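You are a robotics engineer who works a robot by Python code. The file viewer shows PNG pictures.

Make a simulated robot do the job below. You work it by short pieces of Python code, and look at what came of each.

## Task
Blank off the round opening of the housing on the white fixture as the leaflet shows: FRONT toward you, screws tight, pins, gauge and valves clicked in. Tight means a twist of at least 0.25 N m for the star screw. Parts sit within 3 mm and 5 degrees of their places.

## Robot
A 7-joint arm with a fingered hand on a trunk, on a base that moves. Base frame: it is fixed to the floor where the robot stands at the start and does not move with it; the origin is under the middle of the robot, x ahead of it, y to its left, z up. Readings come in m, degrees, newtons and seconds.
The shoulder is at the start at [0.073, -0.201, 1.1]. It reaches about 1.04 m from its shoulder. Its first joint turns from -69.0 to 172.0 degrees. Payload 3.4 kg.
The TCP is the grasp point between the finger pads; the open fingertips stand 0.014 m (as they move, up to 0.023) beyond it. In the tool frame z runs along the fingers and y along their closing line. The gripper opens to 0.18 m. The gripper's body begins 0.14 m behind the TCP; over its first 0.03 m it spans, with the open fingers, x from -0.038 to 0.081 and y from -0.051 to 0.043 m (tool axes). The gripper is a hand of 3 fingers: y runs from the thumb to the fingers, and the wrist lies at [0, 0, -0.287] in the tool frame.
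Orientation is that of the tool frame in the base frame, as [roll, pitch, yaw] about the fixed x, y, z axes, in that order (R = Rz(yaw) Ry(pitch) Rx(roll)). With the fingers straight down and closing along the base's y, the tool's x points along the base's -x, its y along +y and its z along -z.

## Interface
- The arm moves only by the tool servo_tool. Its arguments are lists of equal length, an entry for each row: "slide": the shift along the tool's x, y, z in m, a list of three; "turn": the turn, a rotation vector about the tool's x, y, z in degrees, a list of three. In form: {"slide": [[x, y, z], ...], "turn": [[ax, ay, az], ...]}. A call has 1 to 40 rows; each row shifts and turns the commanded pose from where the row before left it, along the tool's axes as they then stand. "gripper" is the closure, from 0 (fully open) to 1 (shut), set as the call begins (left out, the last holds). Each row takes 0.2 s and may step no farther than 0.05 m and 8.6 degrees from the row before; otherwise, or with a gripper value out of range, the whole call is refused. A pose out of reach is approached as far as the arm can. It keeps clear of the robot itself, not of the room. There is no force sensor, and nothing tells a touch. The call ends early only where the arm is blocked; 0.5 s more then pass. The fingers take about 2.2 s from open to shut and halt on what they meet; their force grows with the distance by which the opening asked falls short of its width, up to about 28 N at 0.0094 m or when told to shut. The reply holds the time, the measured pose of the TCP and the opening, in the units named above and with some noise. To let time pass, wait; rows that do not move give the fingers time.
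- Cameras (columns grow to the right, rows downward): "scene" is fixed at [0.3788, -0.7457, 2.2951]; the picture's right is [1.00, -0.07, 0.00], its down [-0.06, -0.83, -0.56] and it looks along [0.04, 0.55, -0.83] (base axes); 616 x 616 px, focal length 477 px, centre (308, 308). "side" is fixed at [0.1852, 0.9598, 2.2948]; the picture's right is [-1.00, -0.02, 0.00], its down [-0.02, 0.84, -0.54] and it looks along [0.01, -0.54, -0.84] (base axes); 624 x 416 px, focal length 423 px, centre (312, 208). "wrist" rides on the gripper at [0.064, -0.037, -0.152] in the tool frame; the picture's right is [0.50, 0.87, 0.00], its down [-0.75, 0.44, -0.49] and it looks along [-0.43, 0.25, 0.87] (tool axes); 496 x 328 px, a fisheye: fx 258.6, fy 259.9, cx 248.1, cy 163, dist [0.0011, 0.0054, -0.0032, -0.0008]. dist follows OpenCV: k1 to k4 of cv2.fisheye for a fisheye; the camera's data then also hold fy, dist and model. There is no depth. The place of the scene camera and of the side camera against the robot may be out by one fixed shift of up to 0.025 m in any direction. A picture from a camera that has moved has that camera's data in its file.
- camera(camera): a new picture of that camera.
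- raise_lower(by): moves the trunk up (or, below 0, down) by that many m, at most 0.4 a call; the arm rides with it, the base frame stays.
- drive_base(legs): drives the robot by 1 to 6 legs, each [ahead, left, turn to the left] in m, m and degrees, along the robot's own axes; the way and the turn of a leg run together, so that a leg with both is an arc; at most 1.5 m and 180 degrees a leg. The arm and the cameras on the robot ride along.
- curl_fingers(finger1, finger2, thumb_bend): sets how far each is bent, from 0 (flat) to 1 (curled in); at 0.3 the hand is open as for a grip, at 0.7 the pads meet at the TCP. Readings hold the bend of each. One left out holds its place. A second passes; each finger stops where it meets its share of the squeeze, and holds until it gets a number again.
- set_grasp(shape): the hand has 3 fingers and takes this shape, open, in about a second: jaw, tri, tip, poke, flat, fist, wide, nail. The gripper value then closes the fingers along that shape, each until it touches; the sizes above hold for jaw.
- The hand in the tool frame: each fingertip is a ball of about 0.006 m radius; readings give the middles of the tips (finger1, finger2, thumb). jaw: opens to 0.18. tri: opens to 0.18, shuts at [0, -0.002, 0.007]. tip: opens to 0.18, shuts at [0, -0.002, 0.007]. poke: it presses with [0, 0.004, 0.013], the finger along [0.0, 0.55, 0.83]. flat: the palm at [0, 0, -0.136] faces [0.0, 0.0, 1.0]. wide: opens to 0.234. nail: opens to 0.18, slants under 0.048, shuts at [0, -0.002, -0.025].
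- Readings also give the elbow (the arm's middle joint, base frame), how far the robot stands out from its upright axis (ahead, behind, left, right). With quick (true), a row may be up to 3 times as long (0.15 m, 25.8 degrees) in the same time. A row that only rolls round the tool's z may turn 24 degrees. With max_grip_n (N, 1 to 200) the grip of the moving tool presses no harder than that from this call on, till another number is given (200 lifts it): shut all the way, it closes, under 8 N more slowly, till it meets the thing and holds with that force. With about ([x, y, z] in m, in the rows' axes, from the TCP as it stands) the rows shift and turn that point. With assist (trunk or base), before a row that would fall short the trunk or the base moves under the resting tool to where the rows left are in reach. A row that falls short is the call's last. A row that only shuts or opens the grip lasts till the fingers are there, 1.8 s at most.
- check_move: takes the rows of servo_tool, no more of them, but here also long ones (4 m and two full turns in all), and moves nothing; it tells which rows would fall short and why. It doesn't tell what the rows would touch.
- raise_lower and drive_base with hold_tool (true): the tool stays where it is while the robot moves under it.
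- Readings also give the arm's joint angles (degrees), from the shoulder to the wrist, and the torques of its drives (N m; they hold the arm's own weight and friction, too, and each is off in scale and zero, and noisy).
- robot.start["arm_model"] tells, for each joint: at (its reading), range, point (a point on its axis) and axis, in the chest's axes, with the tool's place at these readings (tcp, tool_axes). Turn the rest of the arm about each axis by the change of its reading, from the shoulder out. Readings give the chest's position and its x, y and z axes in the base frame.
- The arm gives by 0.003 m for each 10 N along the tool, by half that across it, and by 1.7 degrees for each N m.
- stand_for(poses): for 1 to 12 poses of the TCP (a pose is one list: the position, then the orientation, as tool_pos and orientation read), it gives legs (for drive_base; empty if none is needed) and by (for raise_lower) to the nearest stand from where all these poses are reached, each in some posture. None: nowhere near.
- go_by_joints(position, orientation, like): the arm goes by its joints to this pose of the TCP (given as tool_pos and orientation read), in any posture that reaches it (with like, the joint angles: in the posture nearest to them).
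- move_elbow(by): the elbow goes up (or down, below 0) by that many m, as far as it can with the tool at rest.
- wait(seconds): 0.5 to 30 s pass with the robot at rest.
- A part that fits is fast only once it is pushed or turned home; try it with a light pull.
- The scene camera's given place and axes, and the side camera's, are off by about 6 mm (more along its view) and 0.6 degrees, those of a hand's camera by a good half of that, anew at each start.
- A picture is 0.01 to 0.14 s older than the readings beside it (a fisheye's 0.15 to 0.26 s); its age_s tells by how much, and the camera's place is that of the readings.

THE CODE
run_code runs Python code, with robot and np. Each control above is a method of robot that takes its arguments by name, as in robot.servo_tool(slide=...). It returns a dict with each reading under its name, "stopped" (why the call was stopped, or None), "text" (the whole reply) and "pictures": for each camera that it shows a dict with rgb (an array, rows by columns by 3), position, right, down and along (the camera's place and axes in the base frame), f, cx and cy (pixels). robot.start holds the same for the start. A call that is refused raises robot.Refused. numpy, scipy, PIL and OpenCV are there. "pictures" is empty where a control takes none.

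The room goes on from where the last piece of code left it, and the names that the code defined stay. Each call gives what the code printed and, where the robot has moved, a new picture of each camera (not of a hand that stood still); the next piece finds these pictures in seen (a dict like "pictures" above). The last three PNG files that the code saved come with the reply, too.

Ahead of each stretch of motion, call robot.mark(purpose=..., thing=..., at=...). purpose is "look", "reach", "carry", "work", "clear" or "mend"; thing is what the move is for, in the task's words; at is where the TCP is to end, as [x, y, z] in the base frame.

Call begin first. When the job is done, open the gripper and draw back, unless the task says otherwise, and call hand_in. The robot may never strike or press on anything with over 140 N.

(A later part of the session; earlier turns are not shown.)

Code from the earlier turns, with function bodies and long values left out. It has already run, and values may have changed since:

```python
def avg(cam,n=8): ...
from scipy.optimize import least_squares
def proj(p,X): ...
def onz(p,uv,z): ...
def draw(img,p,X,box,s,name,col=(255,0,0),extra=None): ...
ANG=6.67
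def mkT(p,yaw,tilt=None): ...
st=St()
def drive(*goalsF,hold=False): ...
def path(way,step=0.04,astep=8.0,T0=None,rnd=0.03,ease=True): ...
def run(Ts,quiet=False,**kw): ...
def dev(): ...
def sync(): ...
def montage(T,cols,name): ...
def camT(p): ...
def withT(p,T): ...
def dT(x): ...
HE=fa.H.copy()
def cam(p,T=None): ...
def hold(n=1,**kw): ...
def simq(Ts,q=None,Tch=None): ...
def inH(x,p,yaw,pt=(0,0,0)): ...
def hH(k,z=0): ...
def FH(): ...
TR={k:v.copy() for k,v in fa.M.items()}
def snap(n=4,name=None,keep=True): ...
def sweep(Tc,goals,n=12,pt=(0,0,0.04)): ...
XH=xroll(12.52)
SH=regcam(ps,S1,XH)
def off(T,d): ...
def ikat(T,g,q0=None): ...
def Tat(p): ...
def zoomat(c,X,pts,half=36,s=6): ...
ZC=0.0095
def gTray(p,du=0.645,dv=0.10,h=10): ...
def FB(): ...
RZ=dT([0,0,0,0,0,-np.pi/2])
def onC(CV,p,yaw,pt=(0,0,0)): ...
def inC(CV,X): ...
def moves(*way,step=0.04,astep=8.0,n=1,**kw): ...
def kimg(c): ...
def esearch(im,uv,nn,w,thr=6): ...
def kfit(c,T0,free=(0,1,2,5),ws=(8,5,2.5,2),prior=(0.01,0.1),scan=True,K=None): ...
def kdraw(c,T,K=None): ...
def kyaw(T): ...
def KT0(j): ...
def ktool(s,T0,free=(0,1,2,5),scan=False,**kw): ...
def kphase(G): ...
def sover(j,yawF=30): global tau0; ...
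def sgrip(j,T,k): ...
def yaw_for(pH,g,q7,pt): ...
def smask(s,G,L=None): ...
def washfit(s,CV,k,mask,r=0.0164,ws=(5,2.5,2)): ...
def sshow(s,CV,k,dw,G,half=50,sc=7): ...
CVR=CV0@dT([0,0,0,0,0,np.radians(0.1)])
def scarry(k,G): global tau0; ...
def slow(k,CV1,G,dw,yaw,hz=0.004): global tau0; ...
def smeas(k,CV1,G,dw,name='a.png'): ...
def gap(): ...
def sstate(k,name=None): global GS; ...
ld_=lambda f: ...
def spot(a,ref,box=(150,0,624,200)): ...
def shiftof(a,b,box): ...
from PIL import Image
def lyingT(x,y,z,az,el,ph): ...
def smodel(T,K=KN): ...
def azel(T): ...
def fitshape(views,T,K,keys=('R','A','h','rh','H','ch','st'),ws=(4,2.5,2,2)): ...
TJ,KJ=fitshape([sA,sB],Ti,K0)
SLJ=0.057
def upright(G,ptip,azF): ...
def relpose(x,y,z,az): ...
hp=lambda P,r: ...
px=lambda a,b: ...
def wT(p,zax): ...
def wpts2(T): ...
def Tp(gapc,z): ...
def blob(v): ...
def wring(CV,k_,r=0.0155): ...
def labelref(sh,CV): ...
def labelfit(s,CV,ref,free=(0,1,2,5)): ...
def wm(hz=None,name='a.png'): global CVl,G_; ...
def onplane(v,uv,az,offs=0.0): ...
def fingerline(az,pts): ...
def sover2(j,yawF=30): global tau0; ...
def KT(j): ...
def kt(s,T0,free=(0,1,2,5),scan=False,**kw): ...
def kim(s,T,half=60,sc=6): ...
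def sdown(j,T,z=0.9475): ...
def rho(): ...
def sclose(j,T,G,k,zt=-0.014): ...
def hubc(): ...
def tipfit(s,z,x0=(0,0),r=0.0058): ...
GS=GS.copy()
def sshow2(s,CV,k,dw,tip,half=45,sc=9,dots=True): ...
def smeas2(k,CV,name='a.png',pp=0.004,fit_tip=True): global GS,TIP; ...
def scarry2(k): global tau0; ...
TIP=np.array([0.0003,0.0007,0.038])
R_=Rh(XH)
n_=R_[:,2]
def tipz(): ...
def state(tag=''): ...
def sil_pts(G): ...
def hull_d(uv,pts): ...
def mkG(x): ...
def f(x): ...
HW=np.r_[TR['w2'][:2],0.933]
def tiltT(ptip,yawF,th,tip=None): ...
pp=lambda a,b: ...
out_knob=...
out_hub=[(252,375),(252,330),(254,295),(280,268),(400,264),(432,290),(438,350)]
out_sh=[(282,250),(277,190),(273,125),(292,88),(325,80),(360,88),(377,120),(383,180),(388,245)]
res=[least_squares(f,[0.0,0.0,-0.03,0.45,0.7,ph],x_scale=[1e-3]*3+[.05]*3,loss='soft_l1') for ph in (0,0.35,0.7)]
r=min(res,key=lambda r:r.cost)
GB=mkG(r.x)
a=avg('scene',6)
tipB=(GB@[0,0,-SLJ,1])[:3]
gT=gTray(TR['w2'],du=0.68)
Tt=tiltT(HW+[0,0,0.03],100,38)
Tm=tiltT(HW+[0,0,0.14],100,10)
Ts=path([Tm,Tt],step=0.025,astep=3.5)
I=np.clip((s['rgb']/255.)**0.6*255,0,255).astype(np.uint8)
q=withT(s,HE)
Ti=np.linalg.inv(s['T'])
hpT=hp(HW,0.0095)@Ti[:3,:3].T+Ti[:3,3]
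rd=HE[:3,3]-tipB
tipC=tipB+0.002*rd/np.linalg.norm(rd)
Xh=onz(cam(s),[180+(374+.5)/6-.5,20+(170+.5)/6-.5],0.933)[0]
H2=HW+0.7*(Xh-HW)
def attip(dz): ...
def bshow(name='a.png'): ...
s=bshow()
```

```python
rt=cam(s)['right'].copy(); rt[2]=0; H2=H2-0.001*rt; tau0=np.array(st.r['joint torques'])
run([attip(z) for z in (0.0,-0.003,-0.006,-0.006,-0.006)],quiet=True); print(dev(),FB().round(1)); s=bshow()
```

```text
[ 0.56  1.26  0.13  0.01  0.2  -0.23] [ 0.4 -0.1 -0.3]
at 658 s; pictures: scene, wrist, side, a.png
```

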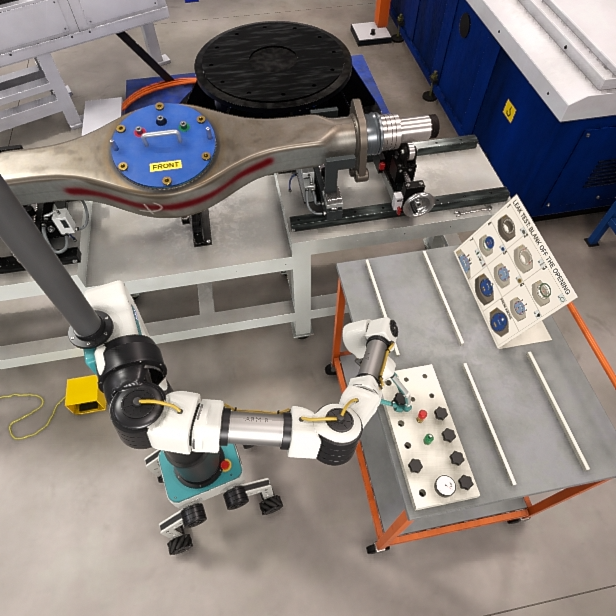

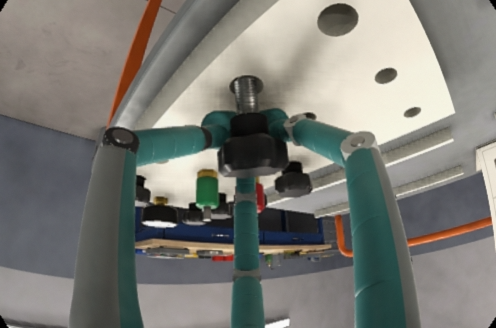

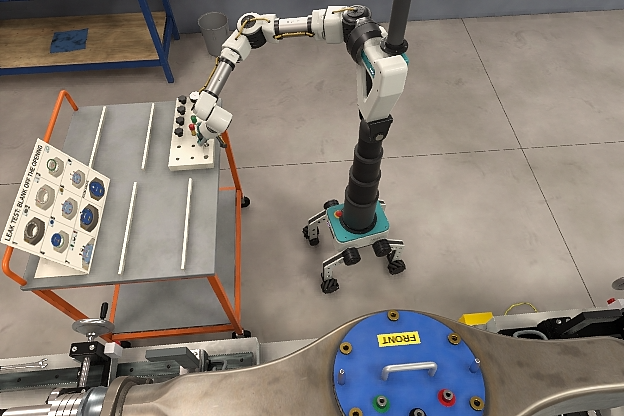

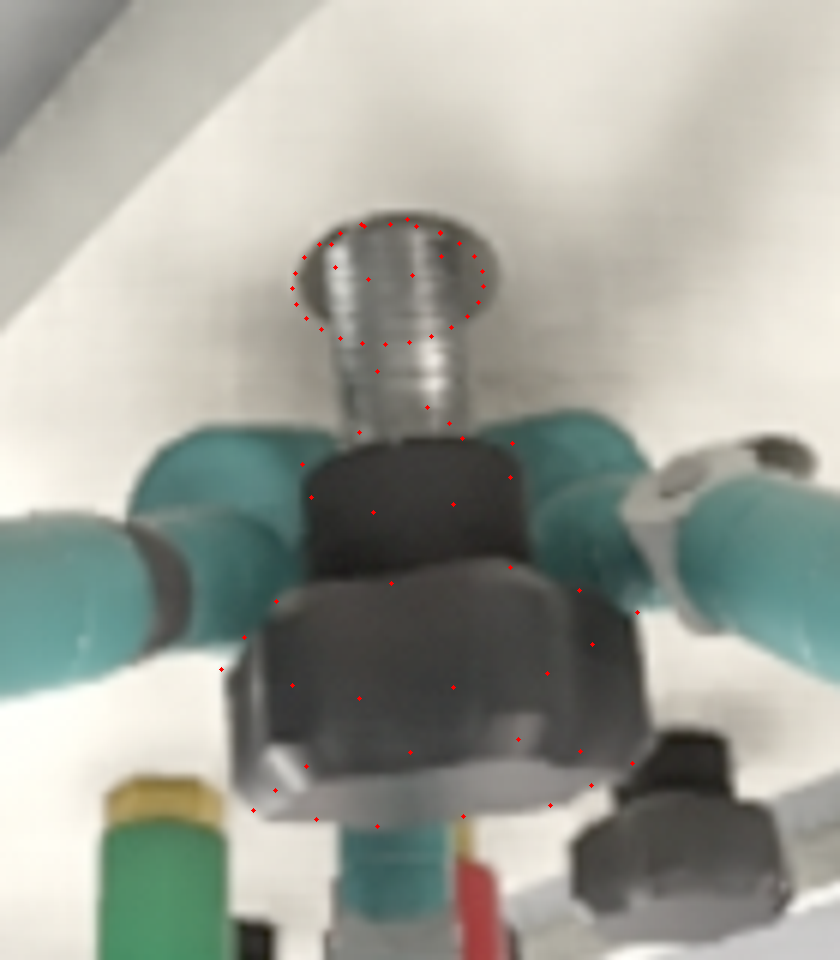

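```python
Ts=[tiltT(H2+[0,0,z],100,th,tipC) for z,th in ((-0.008,40),(-0.0105,42.5),(-0.013,45),(-0.015,46),(-0.015,46),(-0.015,46))]
print((Ts[-1]@GB)[:3,2].round(2),[round((Ts[-1]@np.r_[t_,1])[2]-0.933,4) for t_ in st.r['fingertips']])
run(Ts,quiet=True); print(dev(),FB().round(1),st.r['fingertips']); s=bshow()
```

```text
[0.04 0.02 1.  ] [np.float64(0.0095), np.float64(0.0132), np.float64(0.0092)]
[ 0.48 -0.74  0.6   0.19  0.29 -0.13] [ 0.3  0.8 -1.1] [[0.0041, 0.0012, 0.0061], [-0.0034, -0.0008, 0.0061], [-0.0002, -0.0077, 0.0051]]
at 660 s; pictures: scene, wrist, side, a.png
```

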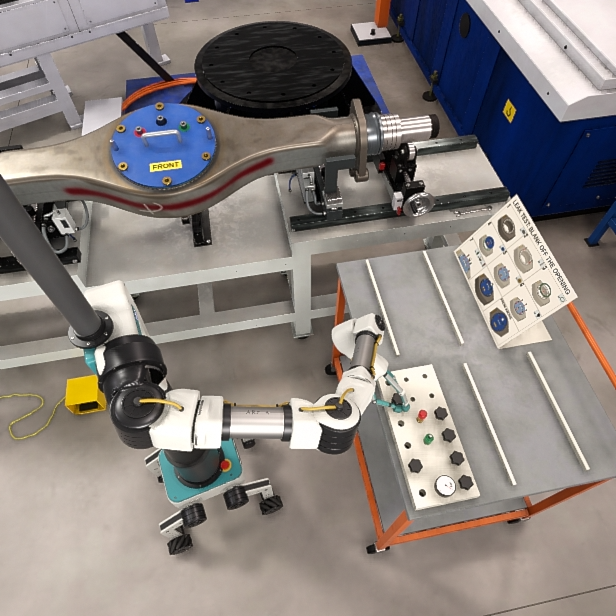

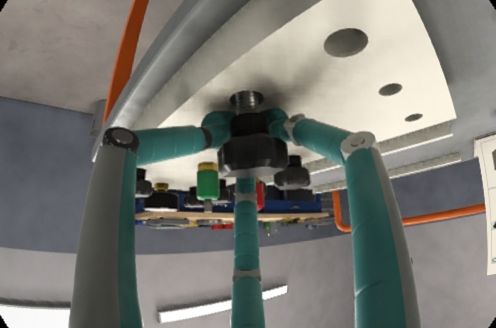

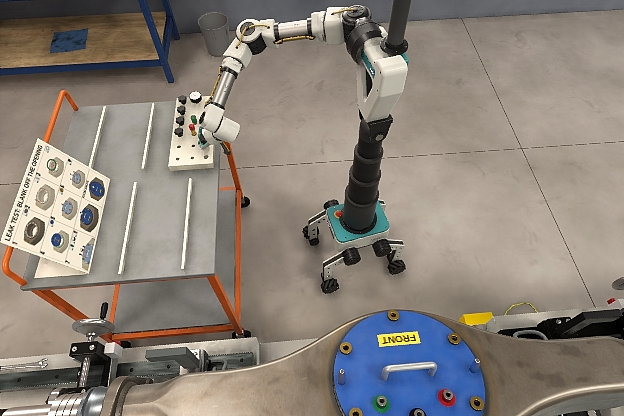

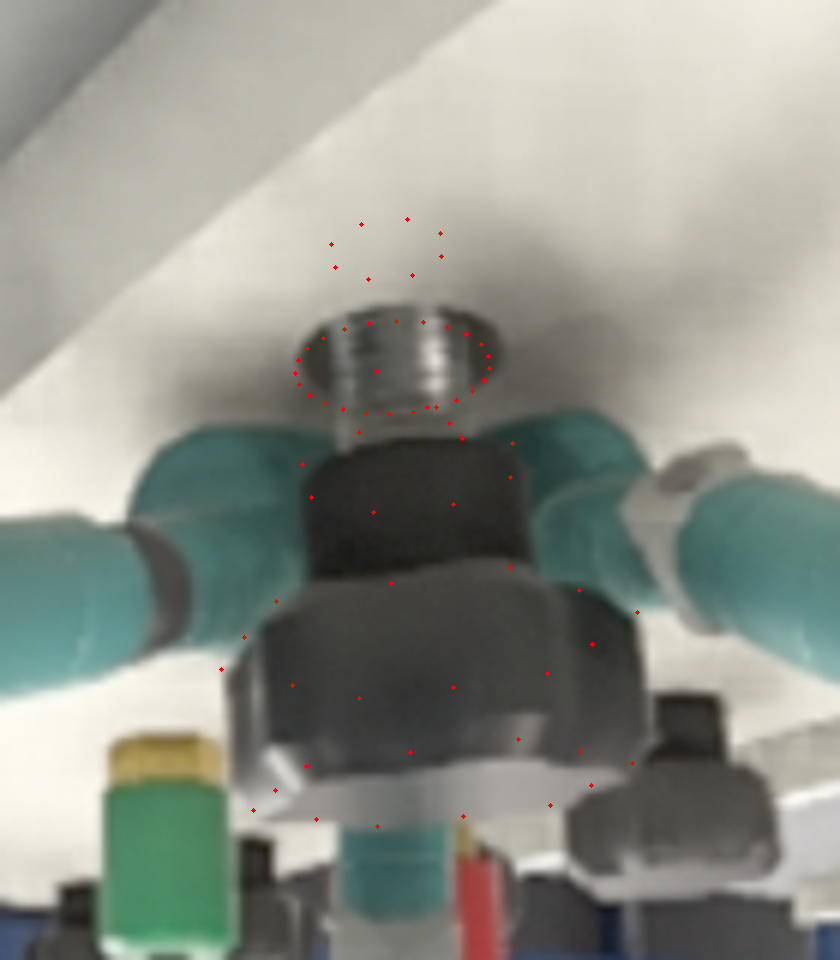

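```python
T0=st.T.copy()
run([off(T0,[0,0,0.001]),off(T0,[0,0,0.002])],gripper=0.85,quiet=True); print(rho(),FB().round(1))
run([off(T0,[0,0,z]) for z in (0.005,0.008,0.009,0.009)],gripper=0.68,quiet=True); print(rho(),FB().round(1)); s=bshow()
```

```text
[19.1 20.3 23.4] [0.6 1.5 4.5]
[34.3 34.5 44.2] [-1.5  2.5 10.7]
at 663 s; pictures: scene, wrist, side, a.png
```

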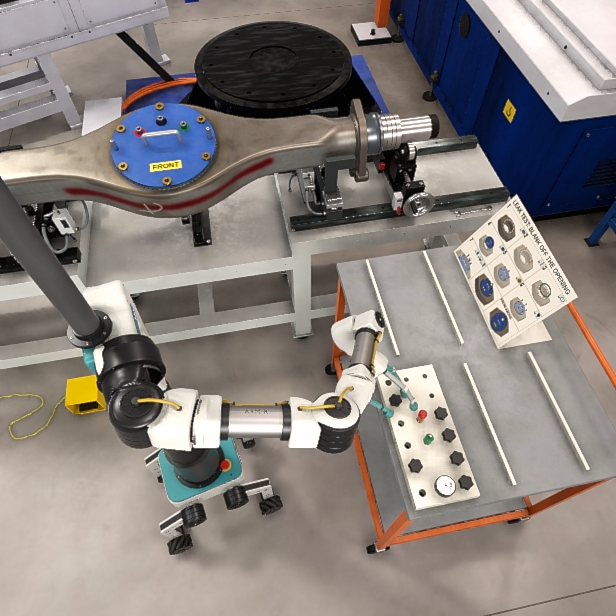

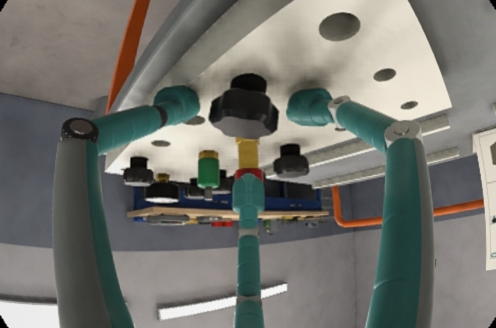

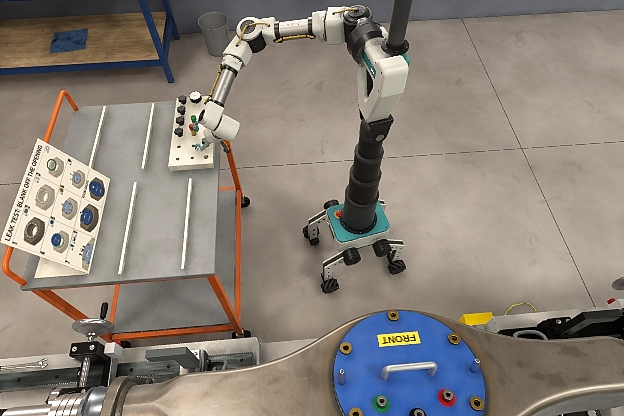

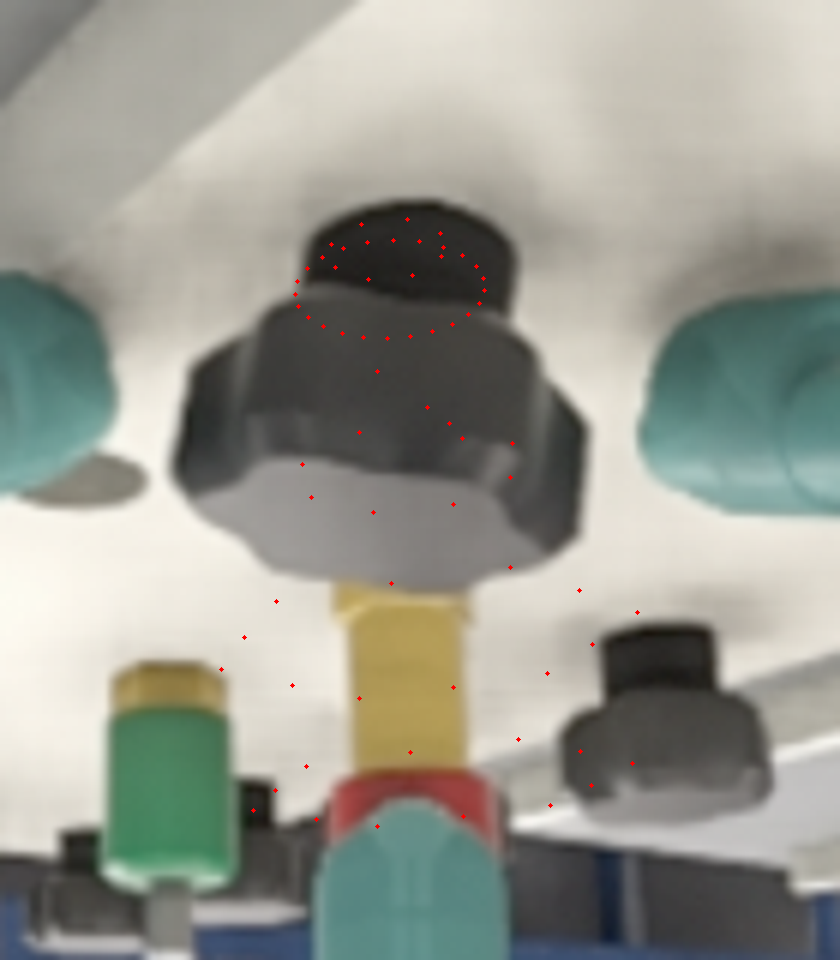

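```python
c=cam(s); best=None
for a0 in (0,20,40):
    T=kfit(c,Tat(H2+[0,0,0.030])@dT([0,0,0,0,0,np.radians(a0)]),free=(0,1,2,3,4,5),scan=False,prior=(0.004,0.2),K=dict(KJ,R=0.0183,A=0.0015))
    if T is not None and (best is None or kfit.info['good']>best[0]): best=(kfit.info['good'],T,kfit.info)
T=best[1]; ph=np.degrees(np.arctan2(T[1,0],T[0,0])); print(best[2],((T[:3,3]-HW)*1000).round(1),azel(T),ph)
im1=zoomat(c,T[:3,3],smodel(T,KJ),60,6)
yw=ph+60*np.round((100+ANG-ph)/60); print('yawF',yw-ANG)
T0=st.T.copy(); Tg=mkT([T[0,3],T[1,3],0.984],yw); Tm=tiltT([0,0,0],100,28); Tm[:3,3]=0.5*(T0[:3,3]+Tg[:3,3])+[0,0,0.016]
moves(off(T0,[0,0,0.014]),Tm,Tg,step=0.02,astep=6,n=3,gripper=0.69); print(rho(),FB().round(1),st.r['joint angles']); tau0=np.array(st.r['joint torques'])
s=snap(3,'over s2b'); Tk=T@Tat([0,0,-0.002]); Tk,G=kt(s,Tk,free=(0,1,2,3,4,5)); print(((Tk[:3,3]-HW)*1000).round(1),azel(Tk),'in tool',np.round(G[:3,3]*1000,1),kphase(G),kfit.info)
montage([im1,kim(s,Tk)],2,'a.png')
```

```text
{'n': 114, 'good': 90, 'med': 0.21} [-1.1 -4.6 24.8] [-135.5   79.5] 42.89064359875069
yawF 96.2206435987507
[33.8 34.5 33.8] [ 0.7 -1.3  0.2] [78.8, 38.3, -87.7, 63.0, -96.0, 81.6, -149.5]
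[-2.2 -3.3 26.9] [-120.6   78.7] in tool [ 1.5 -0.8 24.1] 0.15619745654075246 {'n': 131, 'good': 126, 'med': 0.17}
at 665 s; pictures: scene, wrist, side, a.png
```

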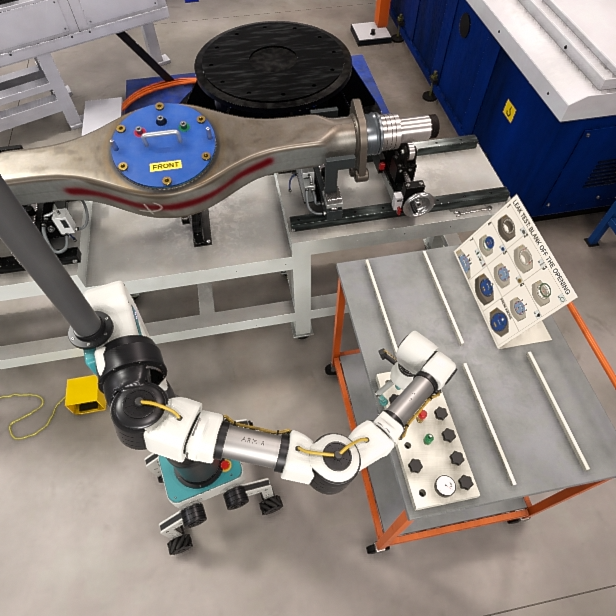

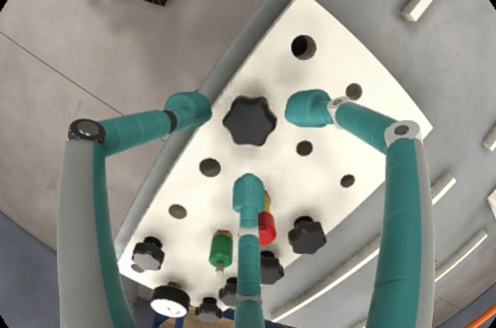

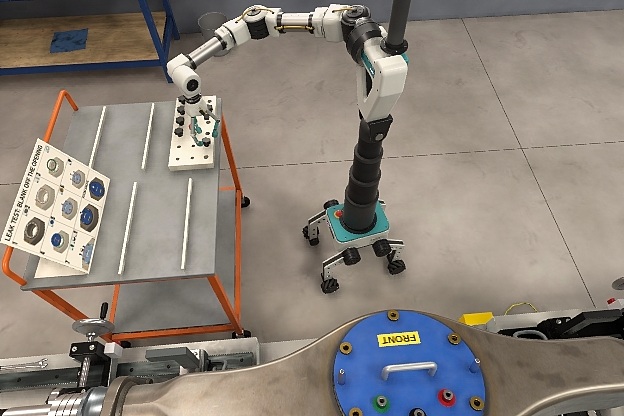

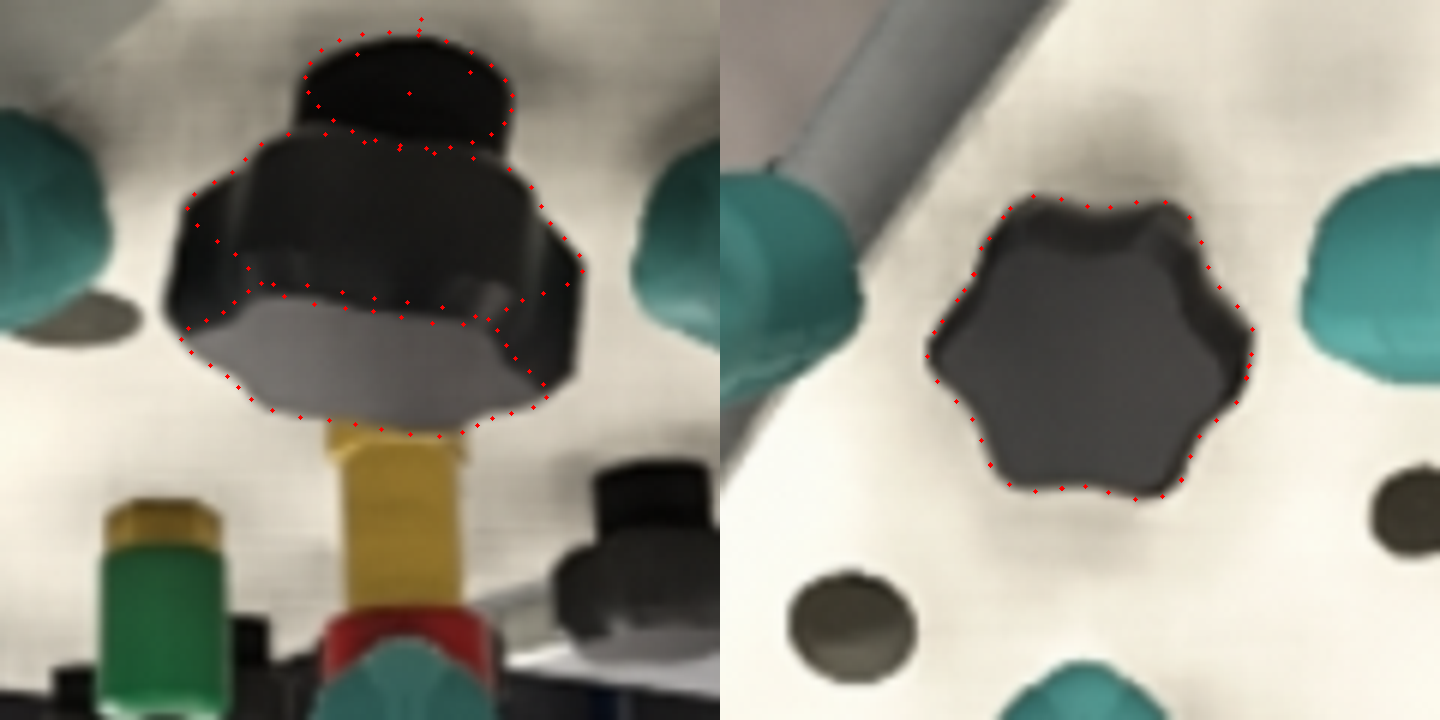

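```python
Pc=(Tk@[0,0,-0.014,1])[:3]; T0=st.T.copy(); T0[:2,3]=st.T[:2,3]+0.85*(Pc[:2]-st.T[:2,3]); T0[2,3]=0.9462
run([off(T0,[0,0,dz]) for dz in (0.028,0.016,0.006,0,0)],quiet=True); print('down',FB().round(1),dev()[:3])
hold(3,gripper=0.88,max_grip_n=20,quiet=True); print('shut',st.r['grip_width'],rho(),FB().round(1))
s=snap(3,'grip s2b'); T,G=kt(s,Tk,free=(0,1,2,3,4,5)); print('gripped: in tool',np.round(G[:3,3]*1000,1),np.round(np.degrees(G[:2,2]),1),round(kphase(G),1),kfit.info); Image.fromarray(kim(s,T)).save('a.png')
```

```text
down [-0.4 -0.1  0.3] [-0.1   0.14  2.1 ]
shut 0.0287 [15.8 15.1 15.6] [-0.2  0.5 -1.7]
gripped: in tool [  0.3   2.  -20.1] [-5.8  2.6] 0.7 {'n': 73, 'good': 62, 'med': 0.23}
at 668 s; pictures: scene, wrist, side, a.png
```

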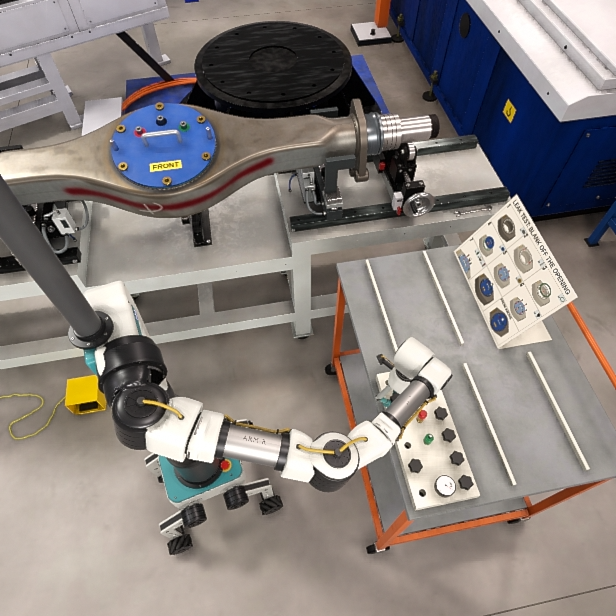

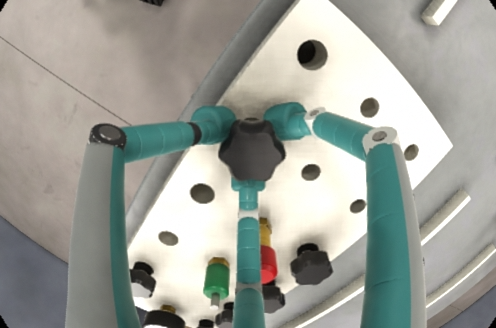

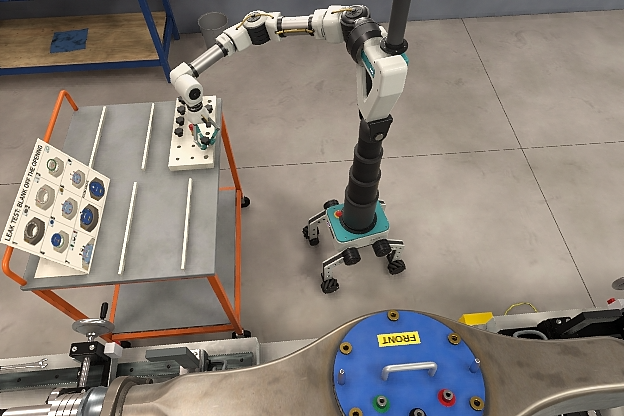

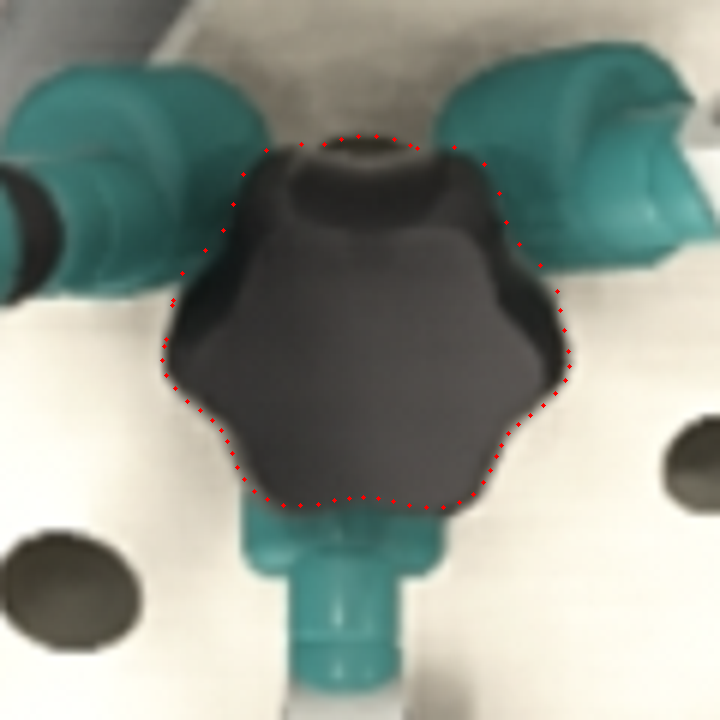

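```python
robot.mark(purpose='carry',thing='star screw',at=inH(XH,hH(3,ZC+0.019),0)[:3,3].round(3).tolist())
def slift():
    global GS,TIP
    run([off(st.T,[0,0,z]) for z in (0.005,0.014,0.026,0.04,0.058,0.075,0.085,0.085,0.085)],quiet=True); print('lifted',st.r['grip_width'],rho(),FB().round(1))
    s=snap(4,'s lifted'); G0=np.diag([1.,-1,-1,1]); G0[:3,3]=[0,0.001,-0.0175]; T,G=kt(s,s['T']@G0,free=(0,1,5)); tp=tipfit(s,0.0375,(0,0))
    print('knob',np.round(G[:3,3]*1000,1),round(kphase(G),1),kfit.info,'tip',np.round(tp*1000,1),tipfit.sc,'hub',np.round(hubc()*1000,1)); GS=G; TIP=tp
    montage([kim(s,T),zoomat(withT(s,HE),tp,tipfit.pts[::2],20,18)],2,'a.png')
slift()
```

```text
lifted 0.0288 [15.8 15.2 15.6] [ 0.2  0.  -1.8]
knob [ -0.7   3.  -17.5] -0.7 {'n': 70, 'good': 55, 'med': 0.24} tip [-0.8  2.6 37.5] 7.9 hub [ 0.3 -0. ]
at 670 s; pictures: scene, wrist, side, a.png
```

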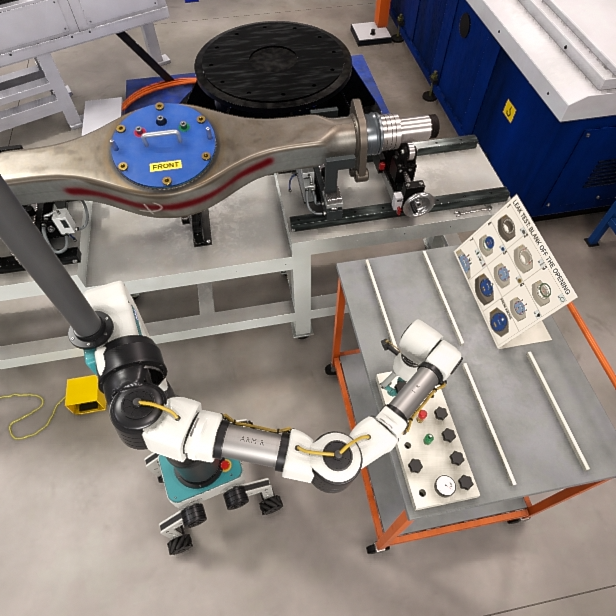

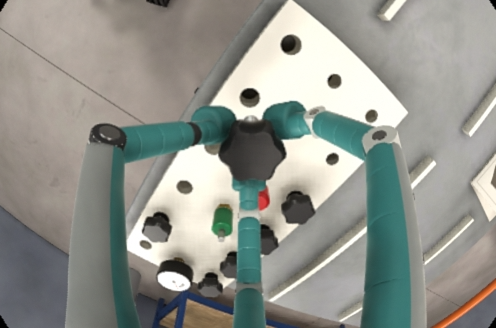

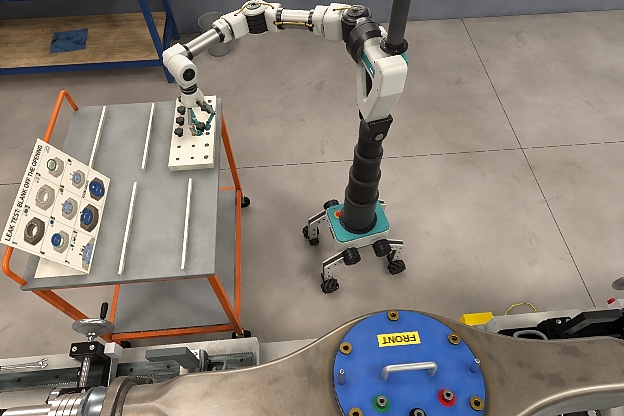

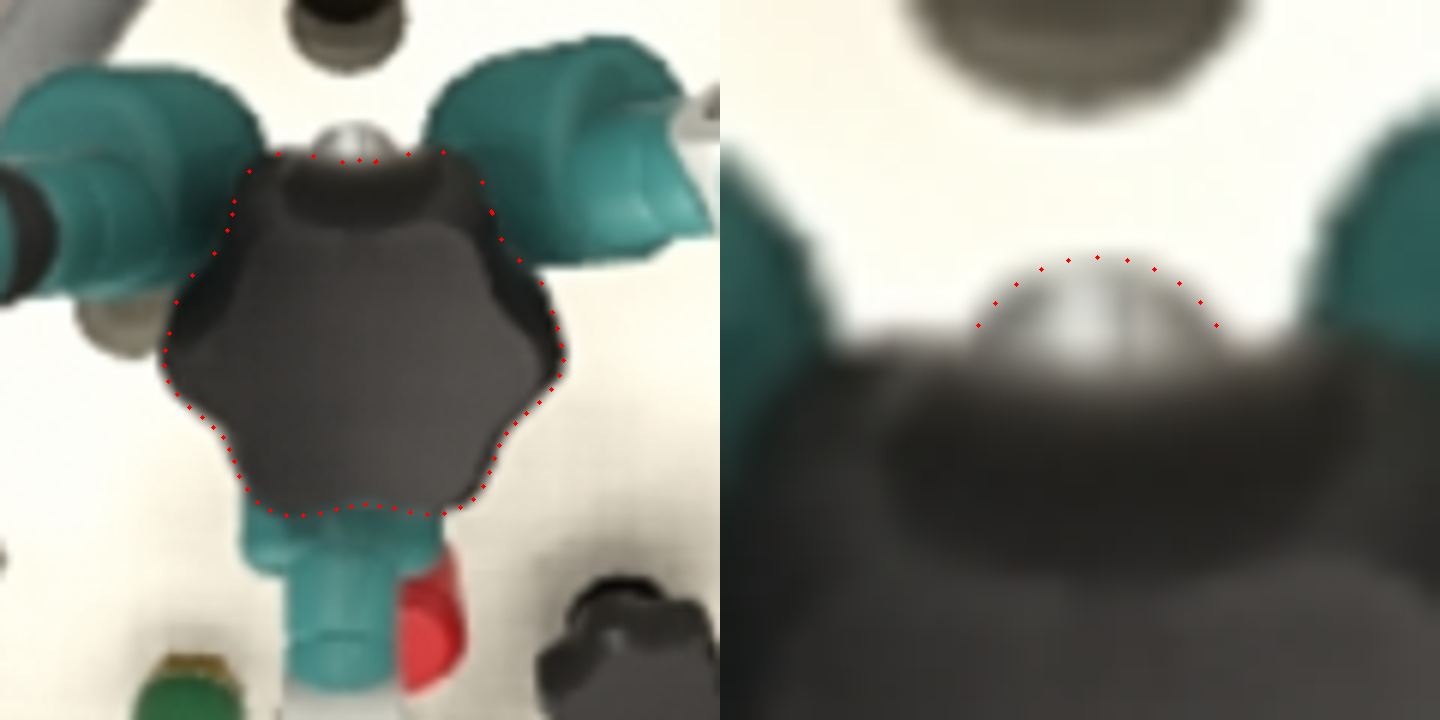

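```python
k=3; yaw,CV1,dw,e,tp=scarry2(3)
```

```text
yaw 187.1
[15.8 15.2 15.2] [104.8, 24.9, -81.0, 52.1, -95.2, 99.0, -158.2]
base F [-0.1139 -0.5969] 90.83 None
[102.6, 23.6, -81.3, 53.8, -95.4, 96.9, -156.5]
  cover [ 1.9  0.  -0.3] turn 0.1 n [75] med 0.04
  knob [ -0.8   2.3 -18.3] tip [-1.   2.1 37.5] 6.6 rho [14.8 15.2 14. ] | washer vs model [-0.2 -2.   0. ] {'n': 43, 'r': 16.21, 'med': 0.11} | tip-bore by rim [-0.1 -1.8 40.3] by washer [ 0.   0.2 40.3]
at 678 s; pictures: scene, wrist, side, a.png
```

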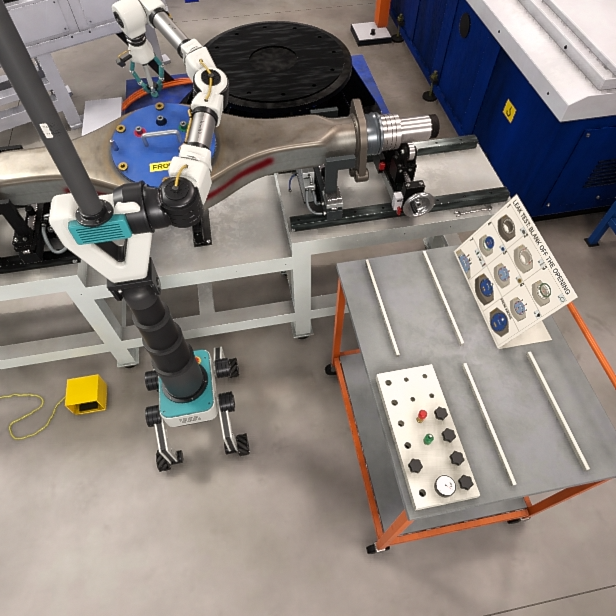

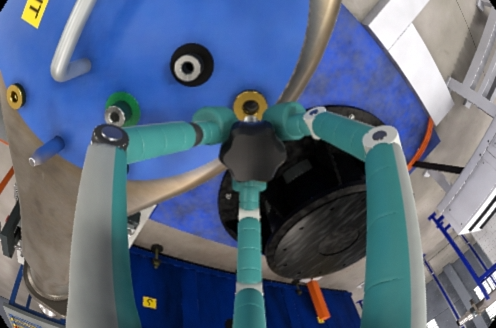

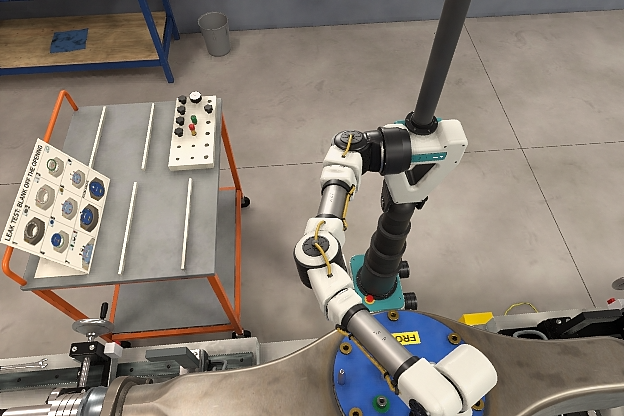

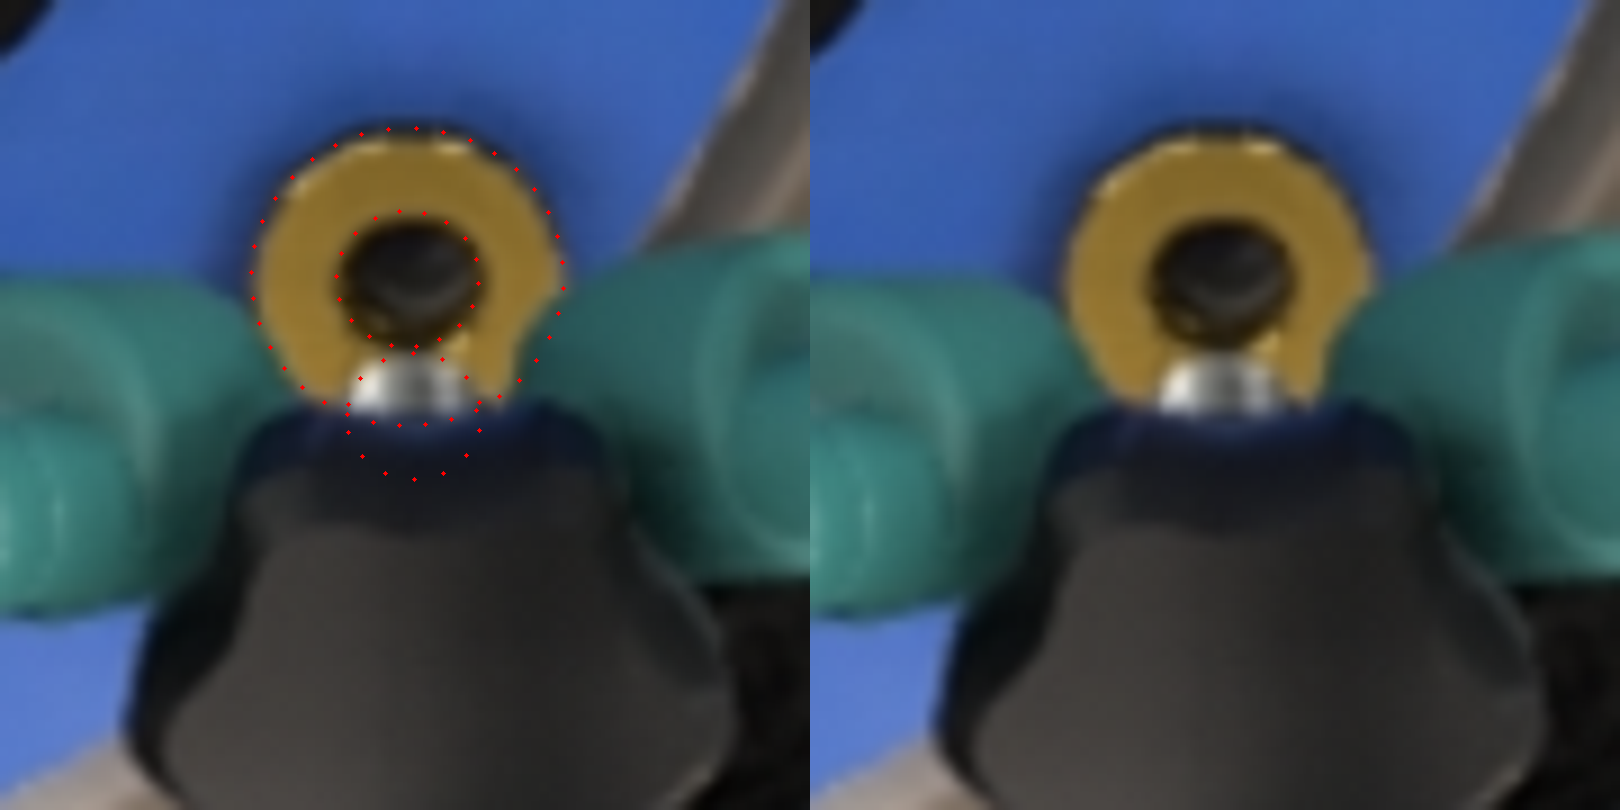

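```python
for L_ in st.log[-40:]:
    tp=np.array(L_['fingertips']); print(L_['time_s'],L_['shape'],L_['grip_width'],L_['bend'],np.round(np.hypot(tp[:,0],tp[:,1])*1000,1),np.round(tp[:,2]*1000,1))
print(st.r['text'])
```

```text
570.2 nail 0.0417 [0.65, 0.65, 0.48] [27.6 27.4 27.6] [-24.1 -23.3 -25.7]
571.3 nail 0.0417 [0.65, 0.65, 0.48] [27.6 27.4 27.6] [-24.1 -23.3 -25.7]
571.9 nail 0.0417 [0.65, 0.65, 0.48] [27.6 27.4 27.6] [-24.1 -23.3 -25.7]
573.3 nail 0.0284 [0.69, 0.69, 0.48] [19.4 21.  19.9] [-25.2 -24.7 -24.8]
575.3 nail 0.0285 [0.69, 0.69, 0.48] [19.4 21.  19.7] [-25.2 -24.7 -26.1]
578.0 nail 0.0284 [0.7, 0.69, 0.48] [19.4 22.  19.7] [-25.2 -25.2 -26.1]
588.6 nail 0.0284 [0.69, 0.69, 0.48] [19.4 20.2 19.7] [-25.2 -24.6 -26.1]
602.5 nail 0.0275 [0.7, 0.7, 0.48] [19.4 20.2 19.7] [-25.2 -24.6 -26.1]
604.0 nail 0.0274 [0.7, 0.7, 0.48] [19.7 19.  19.7] [-26.  -25.4 -26.1]
604.9 nail 0.0274 [0.7, 0.7, 0.48] [19.7 19.  19.7] [-26.  -25.4 -26.1]
606.2 nail 0.0271 [0.7, 0.7, 0.48] [18.8 19.2 18. ] [-26.  -26.8 -26.2]
611.3 nail 0.0244 [0.71, 0.71, 0.48] [18.3 18.3 17. ] [-25.5 -25.8 -26.6]
612.3 nail 0.0244 [0.71, 0.71, 0.48] [18.3 18.3 17. ] [-25.5 -25.8 -26.6]
613.5 nail 0.0247 [0.7, 0.7, 0.48] [19.2 18.7 16.5] [-24.4 -24.9 -28. ]
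614.5 nail 0.023 [0.71, 0.71, 0.48] [17.1 17.7 15.8] [-24.9 -24.5 -26.2]
615.7 nail 0.0428 [0.65, 0.65, 0.48] [27.3 28.  26.5] [-25.  -25.9 -25.3]
617.4 nail 0.0421 [0.65, 0.65, 0.48] [27.3 28.  27.1] [-25.  -25.9 -23.4]
624.8 jaw 0.0555 [0.58, 0.58, 0.58] [34.8 34.  33.5] [7.4 6.4 6.7]
626.1 jaw 0.0555 [0.58, 0.58, 0.58] [34.8 34.  33.5] [7.4 6.4 6.7]
627.1 jaw 0.0503 [0.59, 0.59, 0.59] [30.7 31.1 31.4] [7.6 6.2 6.7]
629.0 jaw 0.0254 [0.66, 0.67, 0.64] [17.7 14.3 16.1] [6.1 6.6 4.9]
631.0 jaw 0.0258 [0.66, 0.67, 0.64] [17.7 14.3 16.1] [6.1 6.6 4.9]
633.9 jaw 0.0247 [0.66, 0.67, 0.65] [16.5 14.3 15.3] [6.  6.6 6. ]
639.7 jaw 0.024 [0.66, 0.67, 0.65] [16.6 14.3 14.3] [5.2 6.6 4.9]
641.2 jaw 0.0246 [0.66, 0.67, 0.65] [16.6 14.3 14.3] [5.2 6.6 4.9]
642.4 jaw 0.0245 [0.66, 0.67, 0.65] [17.  14.3 14.3] [5.4 6.6 4.9]
643.5 jaw 0.0148 [0.71, 0.72, 0.66] [5.7 0.4 9. ] [3.  2.7 3.3]
646.0 jaw 0.0066 [0.71, 0.71, 0.67] [4.3 3.5 7.7] [6.1 6.1 5.1]
654.9 jaw 0.0066 [0.71, 0.71, 0.67] [4.3 3.5 7.7] [6.1 6.1 5.1]
656.5 jaw 0.0066 [0.71, 0.71, 0.67] [4.3 3.5 7.7] [6.1 6.1 5.1]
658.2 jaw 0.006 [0.71, 0.71, 0.67] [4.3 3.5 7.7] [6.1 6.1 5.1]
659.5 jaw 0.006 [0.71, 0.71, 0.67] [4.3 3.5 7.7] [6.1 6.1 5.1]
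660.6 jaw 0.0326 [0.64, 0.64, 0.62] [19.1 20.3 23.4] [6.9 6.7 6. ]
662.1 jaw 0.0655 [0.57, 0.57, 0.54] [34.3 34.5 44.2] [6.7 7.8 8.4]
665.3 jaw 0.057 [0.58, 0.57, 0.57] [33.8 34.5 33.8] [6.8 7.8 7.3]
666.6 jaw 0.057 [0.58, 0.57, 0.57] [33.8 34.5 33.8] [6.8 7.8 7.3]
668.0 jaw 0.0287 [0.66, 0.67, 0.64] [15.8 15.1 15.6] [4.6 5.  4.7]
670.0 jaw 0.0288 [0.66, 0.67, 0.64] [15.8 15.2 15.6] [4.6 4.8 4.7]
673.0 jaw 0.0282 [0.66, 0.67, 0.64] [15.8 15.2 15.2] [4.6 4.8 5.9]
678.0 jaw 0.0274 [0.66, 0.67, 0.65] [14.8 15.2 14. ] [5.6 4.8 5.2]
time_s: 678.0
tool_pos: [-0.0775, 0.8599, 1.293]
orientation: [167.5, 1.3, -166.5]
grip_width: 0.0274
shape: jaw
bend: [0.66, 0.67, 0.65]
fingertips: [[0.0127, 0.0076, 0.0056], [-0.0132, 0.0076, 0.0048], [-0.0001, -0.014, 0.0052]]
joint angles: [102.6, 23.6, -81.3, 53.8, -95.4, 96.9, -156.5]
joint torques: [31.41, -1.6, 9.23, -0.13, 0.55, -0.25, 0.01]
elbow: [0.1652, 0.5469, 1.4763]
joints allow a turn about the tool's z of: [330.0, -10.0]
trunk travel left (down, up): [-0.496, 0.046]
robot x, y, heading: [-0.1086, 0.1294, 97.4]
stands out: [0.75, 0.284, 0.271, 0.407]
chest position: [-0.105, 0.1379, 1.3903]
chest axes: [[-0.1275, 0.9918, -0.0051], [-0.9918, -0.1275, 0.0034], [0.0027, 0.0055, 1.0]]
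at 678 s; pictures: none, as the robot has not moved
```

```python
CVm=CV1.copy(); CVm[:3,3]=0.85*CV1[:3,3]+0.15*CVR[:3,3]; dw0=dw.copy()
moves(onC(CVm,hH(k,0.008+0.02)+dw*0.85,yaw,TIP),onC(CVm,hH(k,0.008+0.008)+dw*0.85,yaw,TIP),step=0.012,n=3,max_grip_n=2); print('F',FH().round(1),dev(),st.r['grip_width'],st.r['fingertips']); tau0=np.array(st.r['joint torques'])
CV2,dw,e,tp=smeas2(k,CV1,pp=0.003)
```

```text
F [ 0.  -0.5 -0. ] [ 0.09 -0.41 -0.86 -0.08  0.23 -0.12] 0.0249 [[0.0146, 0.0087, 0.0069], [-0.0163, 0.0091, 0.0071], [0.0005, -0.018, 0.0077]]
  cover [1.4 0.3 0.7] turn 0.1 n [65] med 0.04
  knob [ -2.7   1.7 -14.1] tip [-0.7  5.7 37.5] 7.3 rho [17.  18.7 18. ] | washer vs model [-0.5 -2.1  0. ] {'n': 28, 'r': 15.9, 'med': 0.06} | tip-bore by rim [ 0.1 -1.6  7.1] by washer [0.6 0.6 7.1]
at 681 s; pictures: scene, wrist, side, a.png
```

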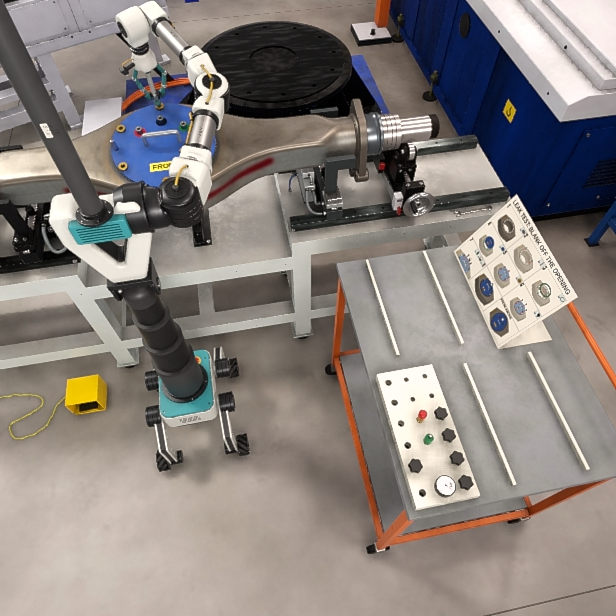

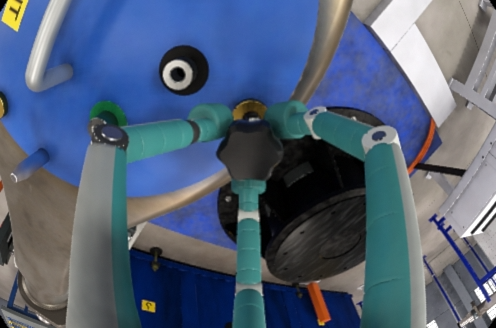

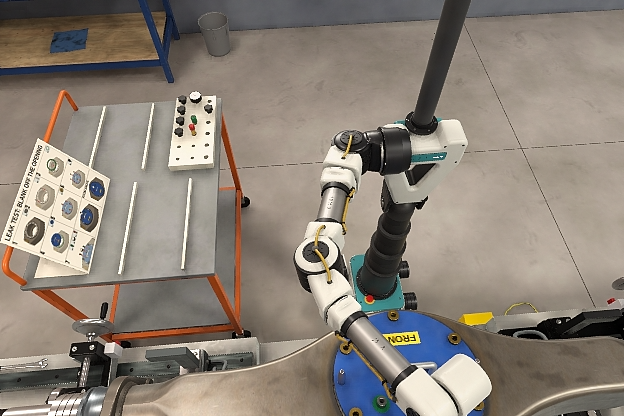

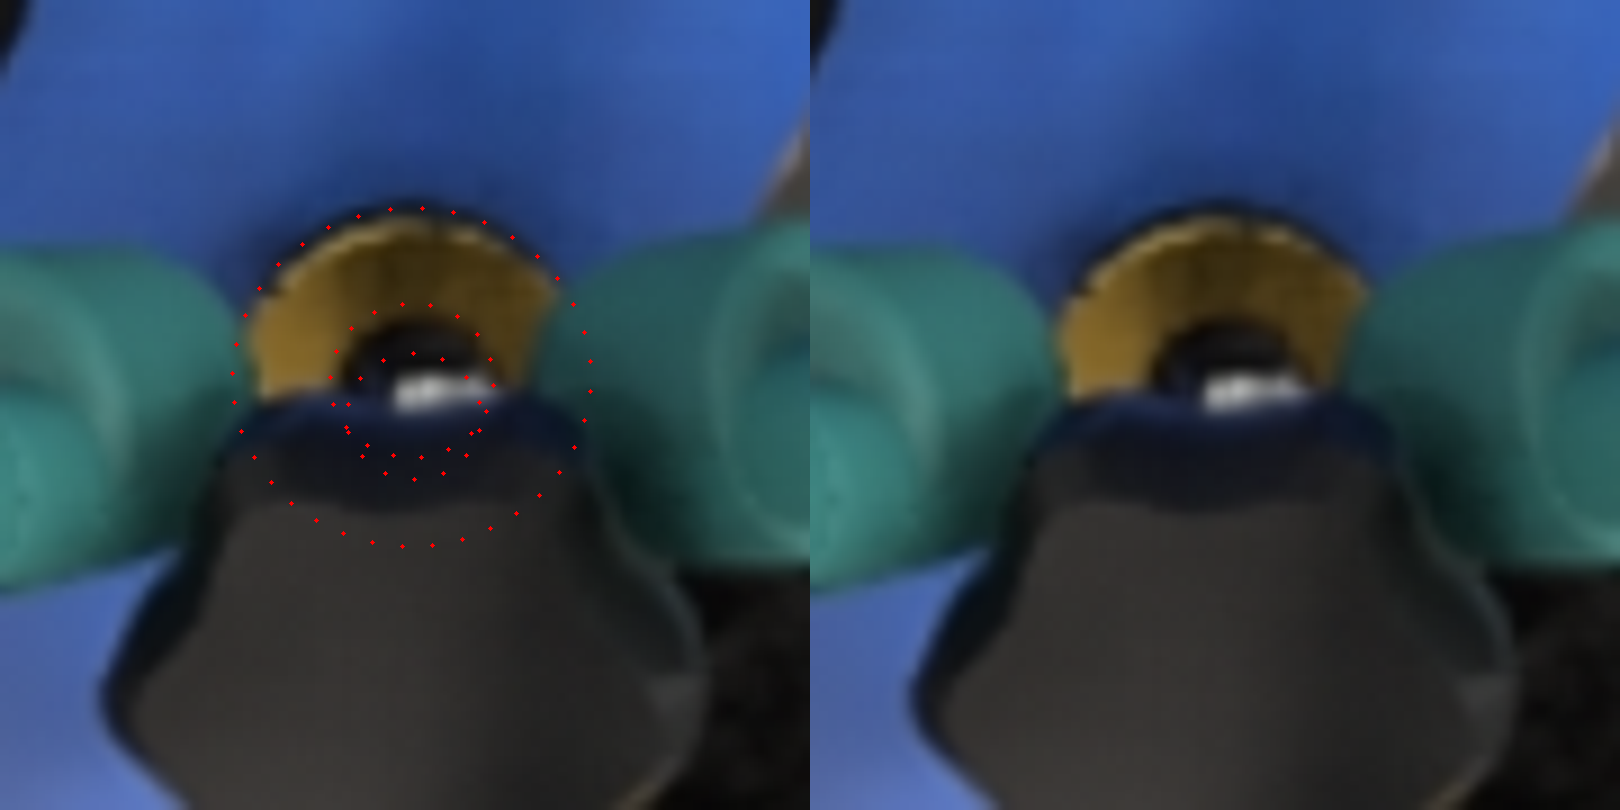

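```python
s=st.p; c=cam(s); uv=proj(c,(s['T']@np.r_[TIP,1])[:3])[0]; x0=int(uv[0]-45); y0=int(uv[1]-45); px=lambda a,b:np.array([(a+.5)/9-.5+x0,(b+.5)/9-.5+y0])
q=withT(s,HE); pe=onz(q,px(447,372),0.041)[0]; tpm=pe-0.0058*np.array([0.866,-0.5,0]); print('tip manual',tpm*1000, 'auto',tipfit(s,0.041,tpm[:2])*1000)
qc=withT(c,np.linalg.inv(CV2@RZ)@camT(c)); bore=[onz(qc,px(*p_),0.008)[0]-hH(k,0.008) for p_ in [(340,385),(413,316),(497,385)]]; print(np.round(np.array(bore)*1000,1), dw*1000)
TIP=tpm.copy(); GS[:3,3]=[-0.0027,0.0017,-0.014]; e=inC(CV2,(s['T']@np.r_[TIP,1])[:3])-hH(k,0.008)-dw; print(e*1000)
```

```text
tip manual [-1.8429  6.6305 41.    ] auto [-1.7429  6.3305 41.    ]
[[ 3.6 -7.   0. ]
 [-5.5 -5.7  0. ]
 [-4.8  4.2  0. ]] [-0.5106 -2.1361  0.    ]
[1.1249 4.6799 3.5571]
at 681 s; pictures: none, as the robot has not moved
```

```python
CVs=CV2; T0=off(st.T,R_@[-0.001,-0.0041,0])
run([off(st.T,R_@[-0.0006,-0.0025,0]),off(T0,-n_*0.001),off(T0,-n_*0.001),off(T0,-n_*0.001)],quiet=True); state()
CV2,dw,e,tp=smeas2(k,CV2,pp=0.002)
```

```text
tip z 2.6 rho [17.  18.7 18. ] F [0.1 0.2 0.1] t7 0.04 dev [-0.8 -0.8 -1.8] q7 -155.8
  cover [0.5 0.8 1.1] turn 0.1 n [66] med 0.03
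  knob [ -2.4   1.6 -14.8] tip [-1.8  6.1 41. ] 7.6 rho [17.  18.7 18. ] | washer vs model [ 0.  -1.7  0. ] {'n': 23, 'r': 16.4, 'med': 0.06} | tip-bore by rim [ 0.1 -0.6  2.2] by washer [0.1 1.1 2.2]
at 682 s; pictures: scene, wrist, side, a.png
```

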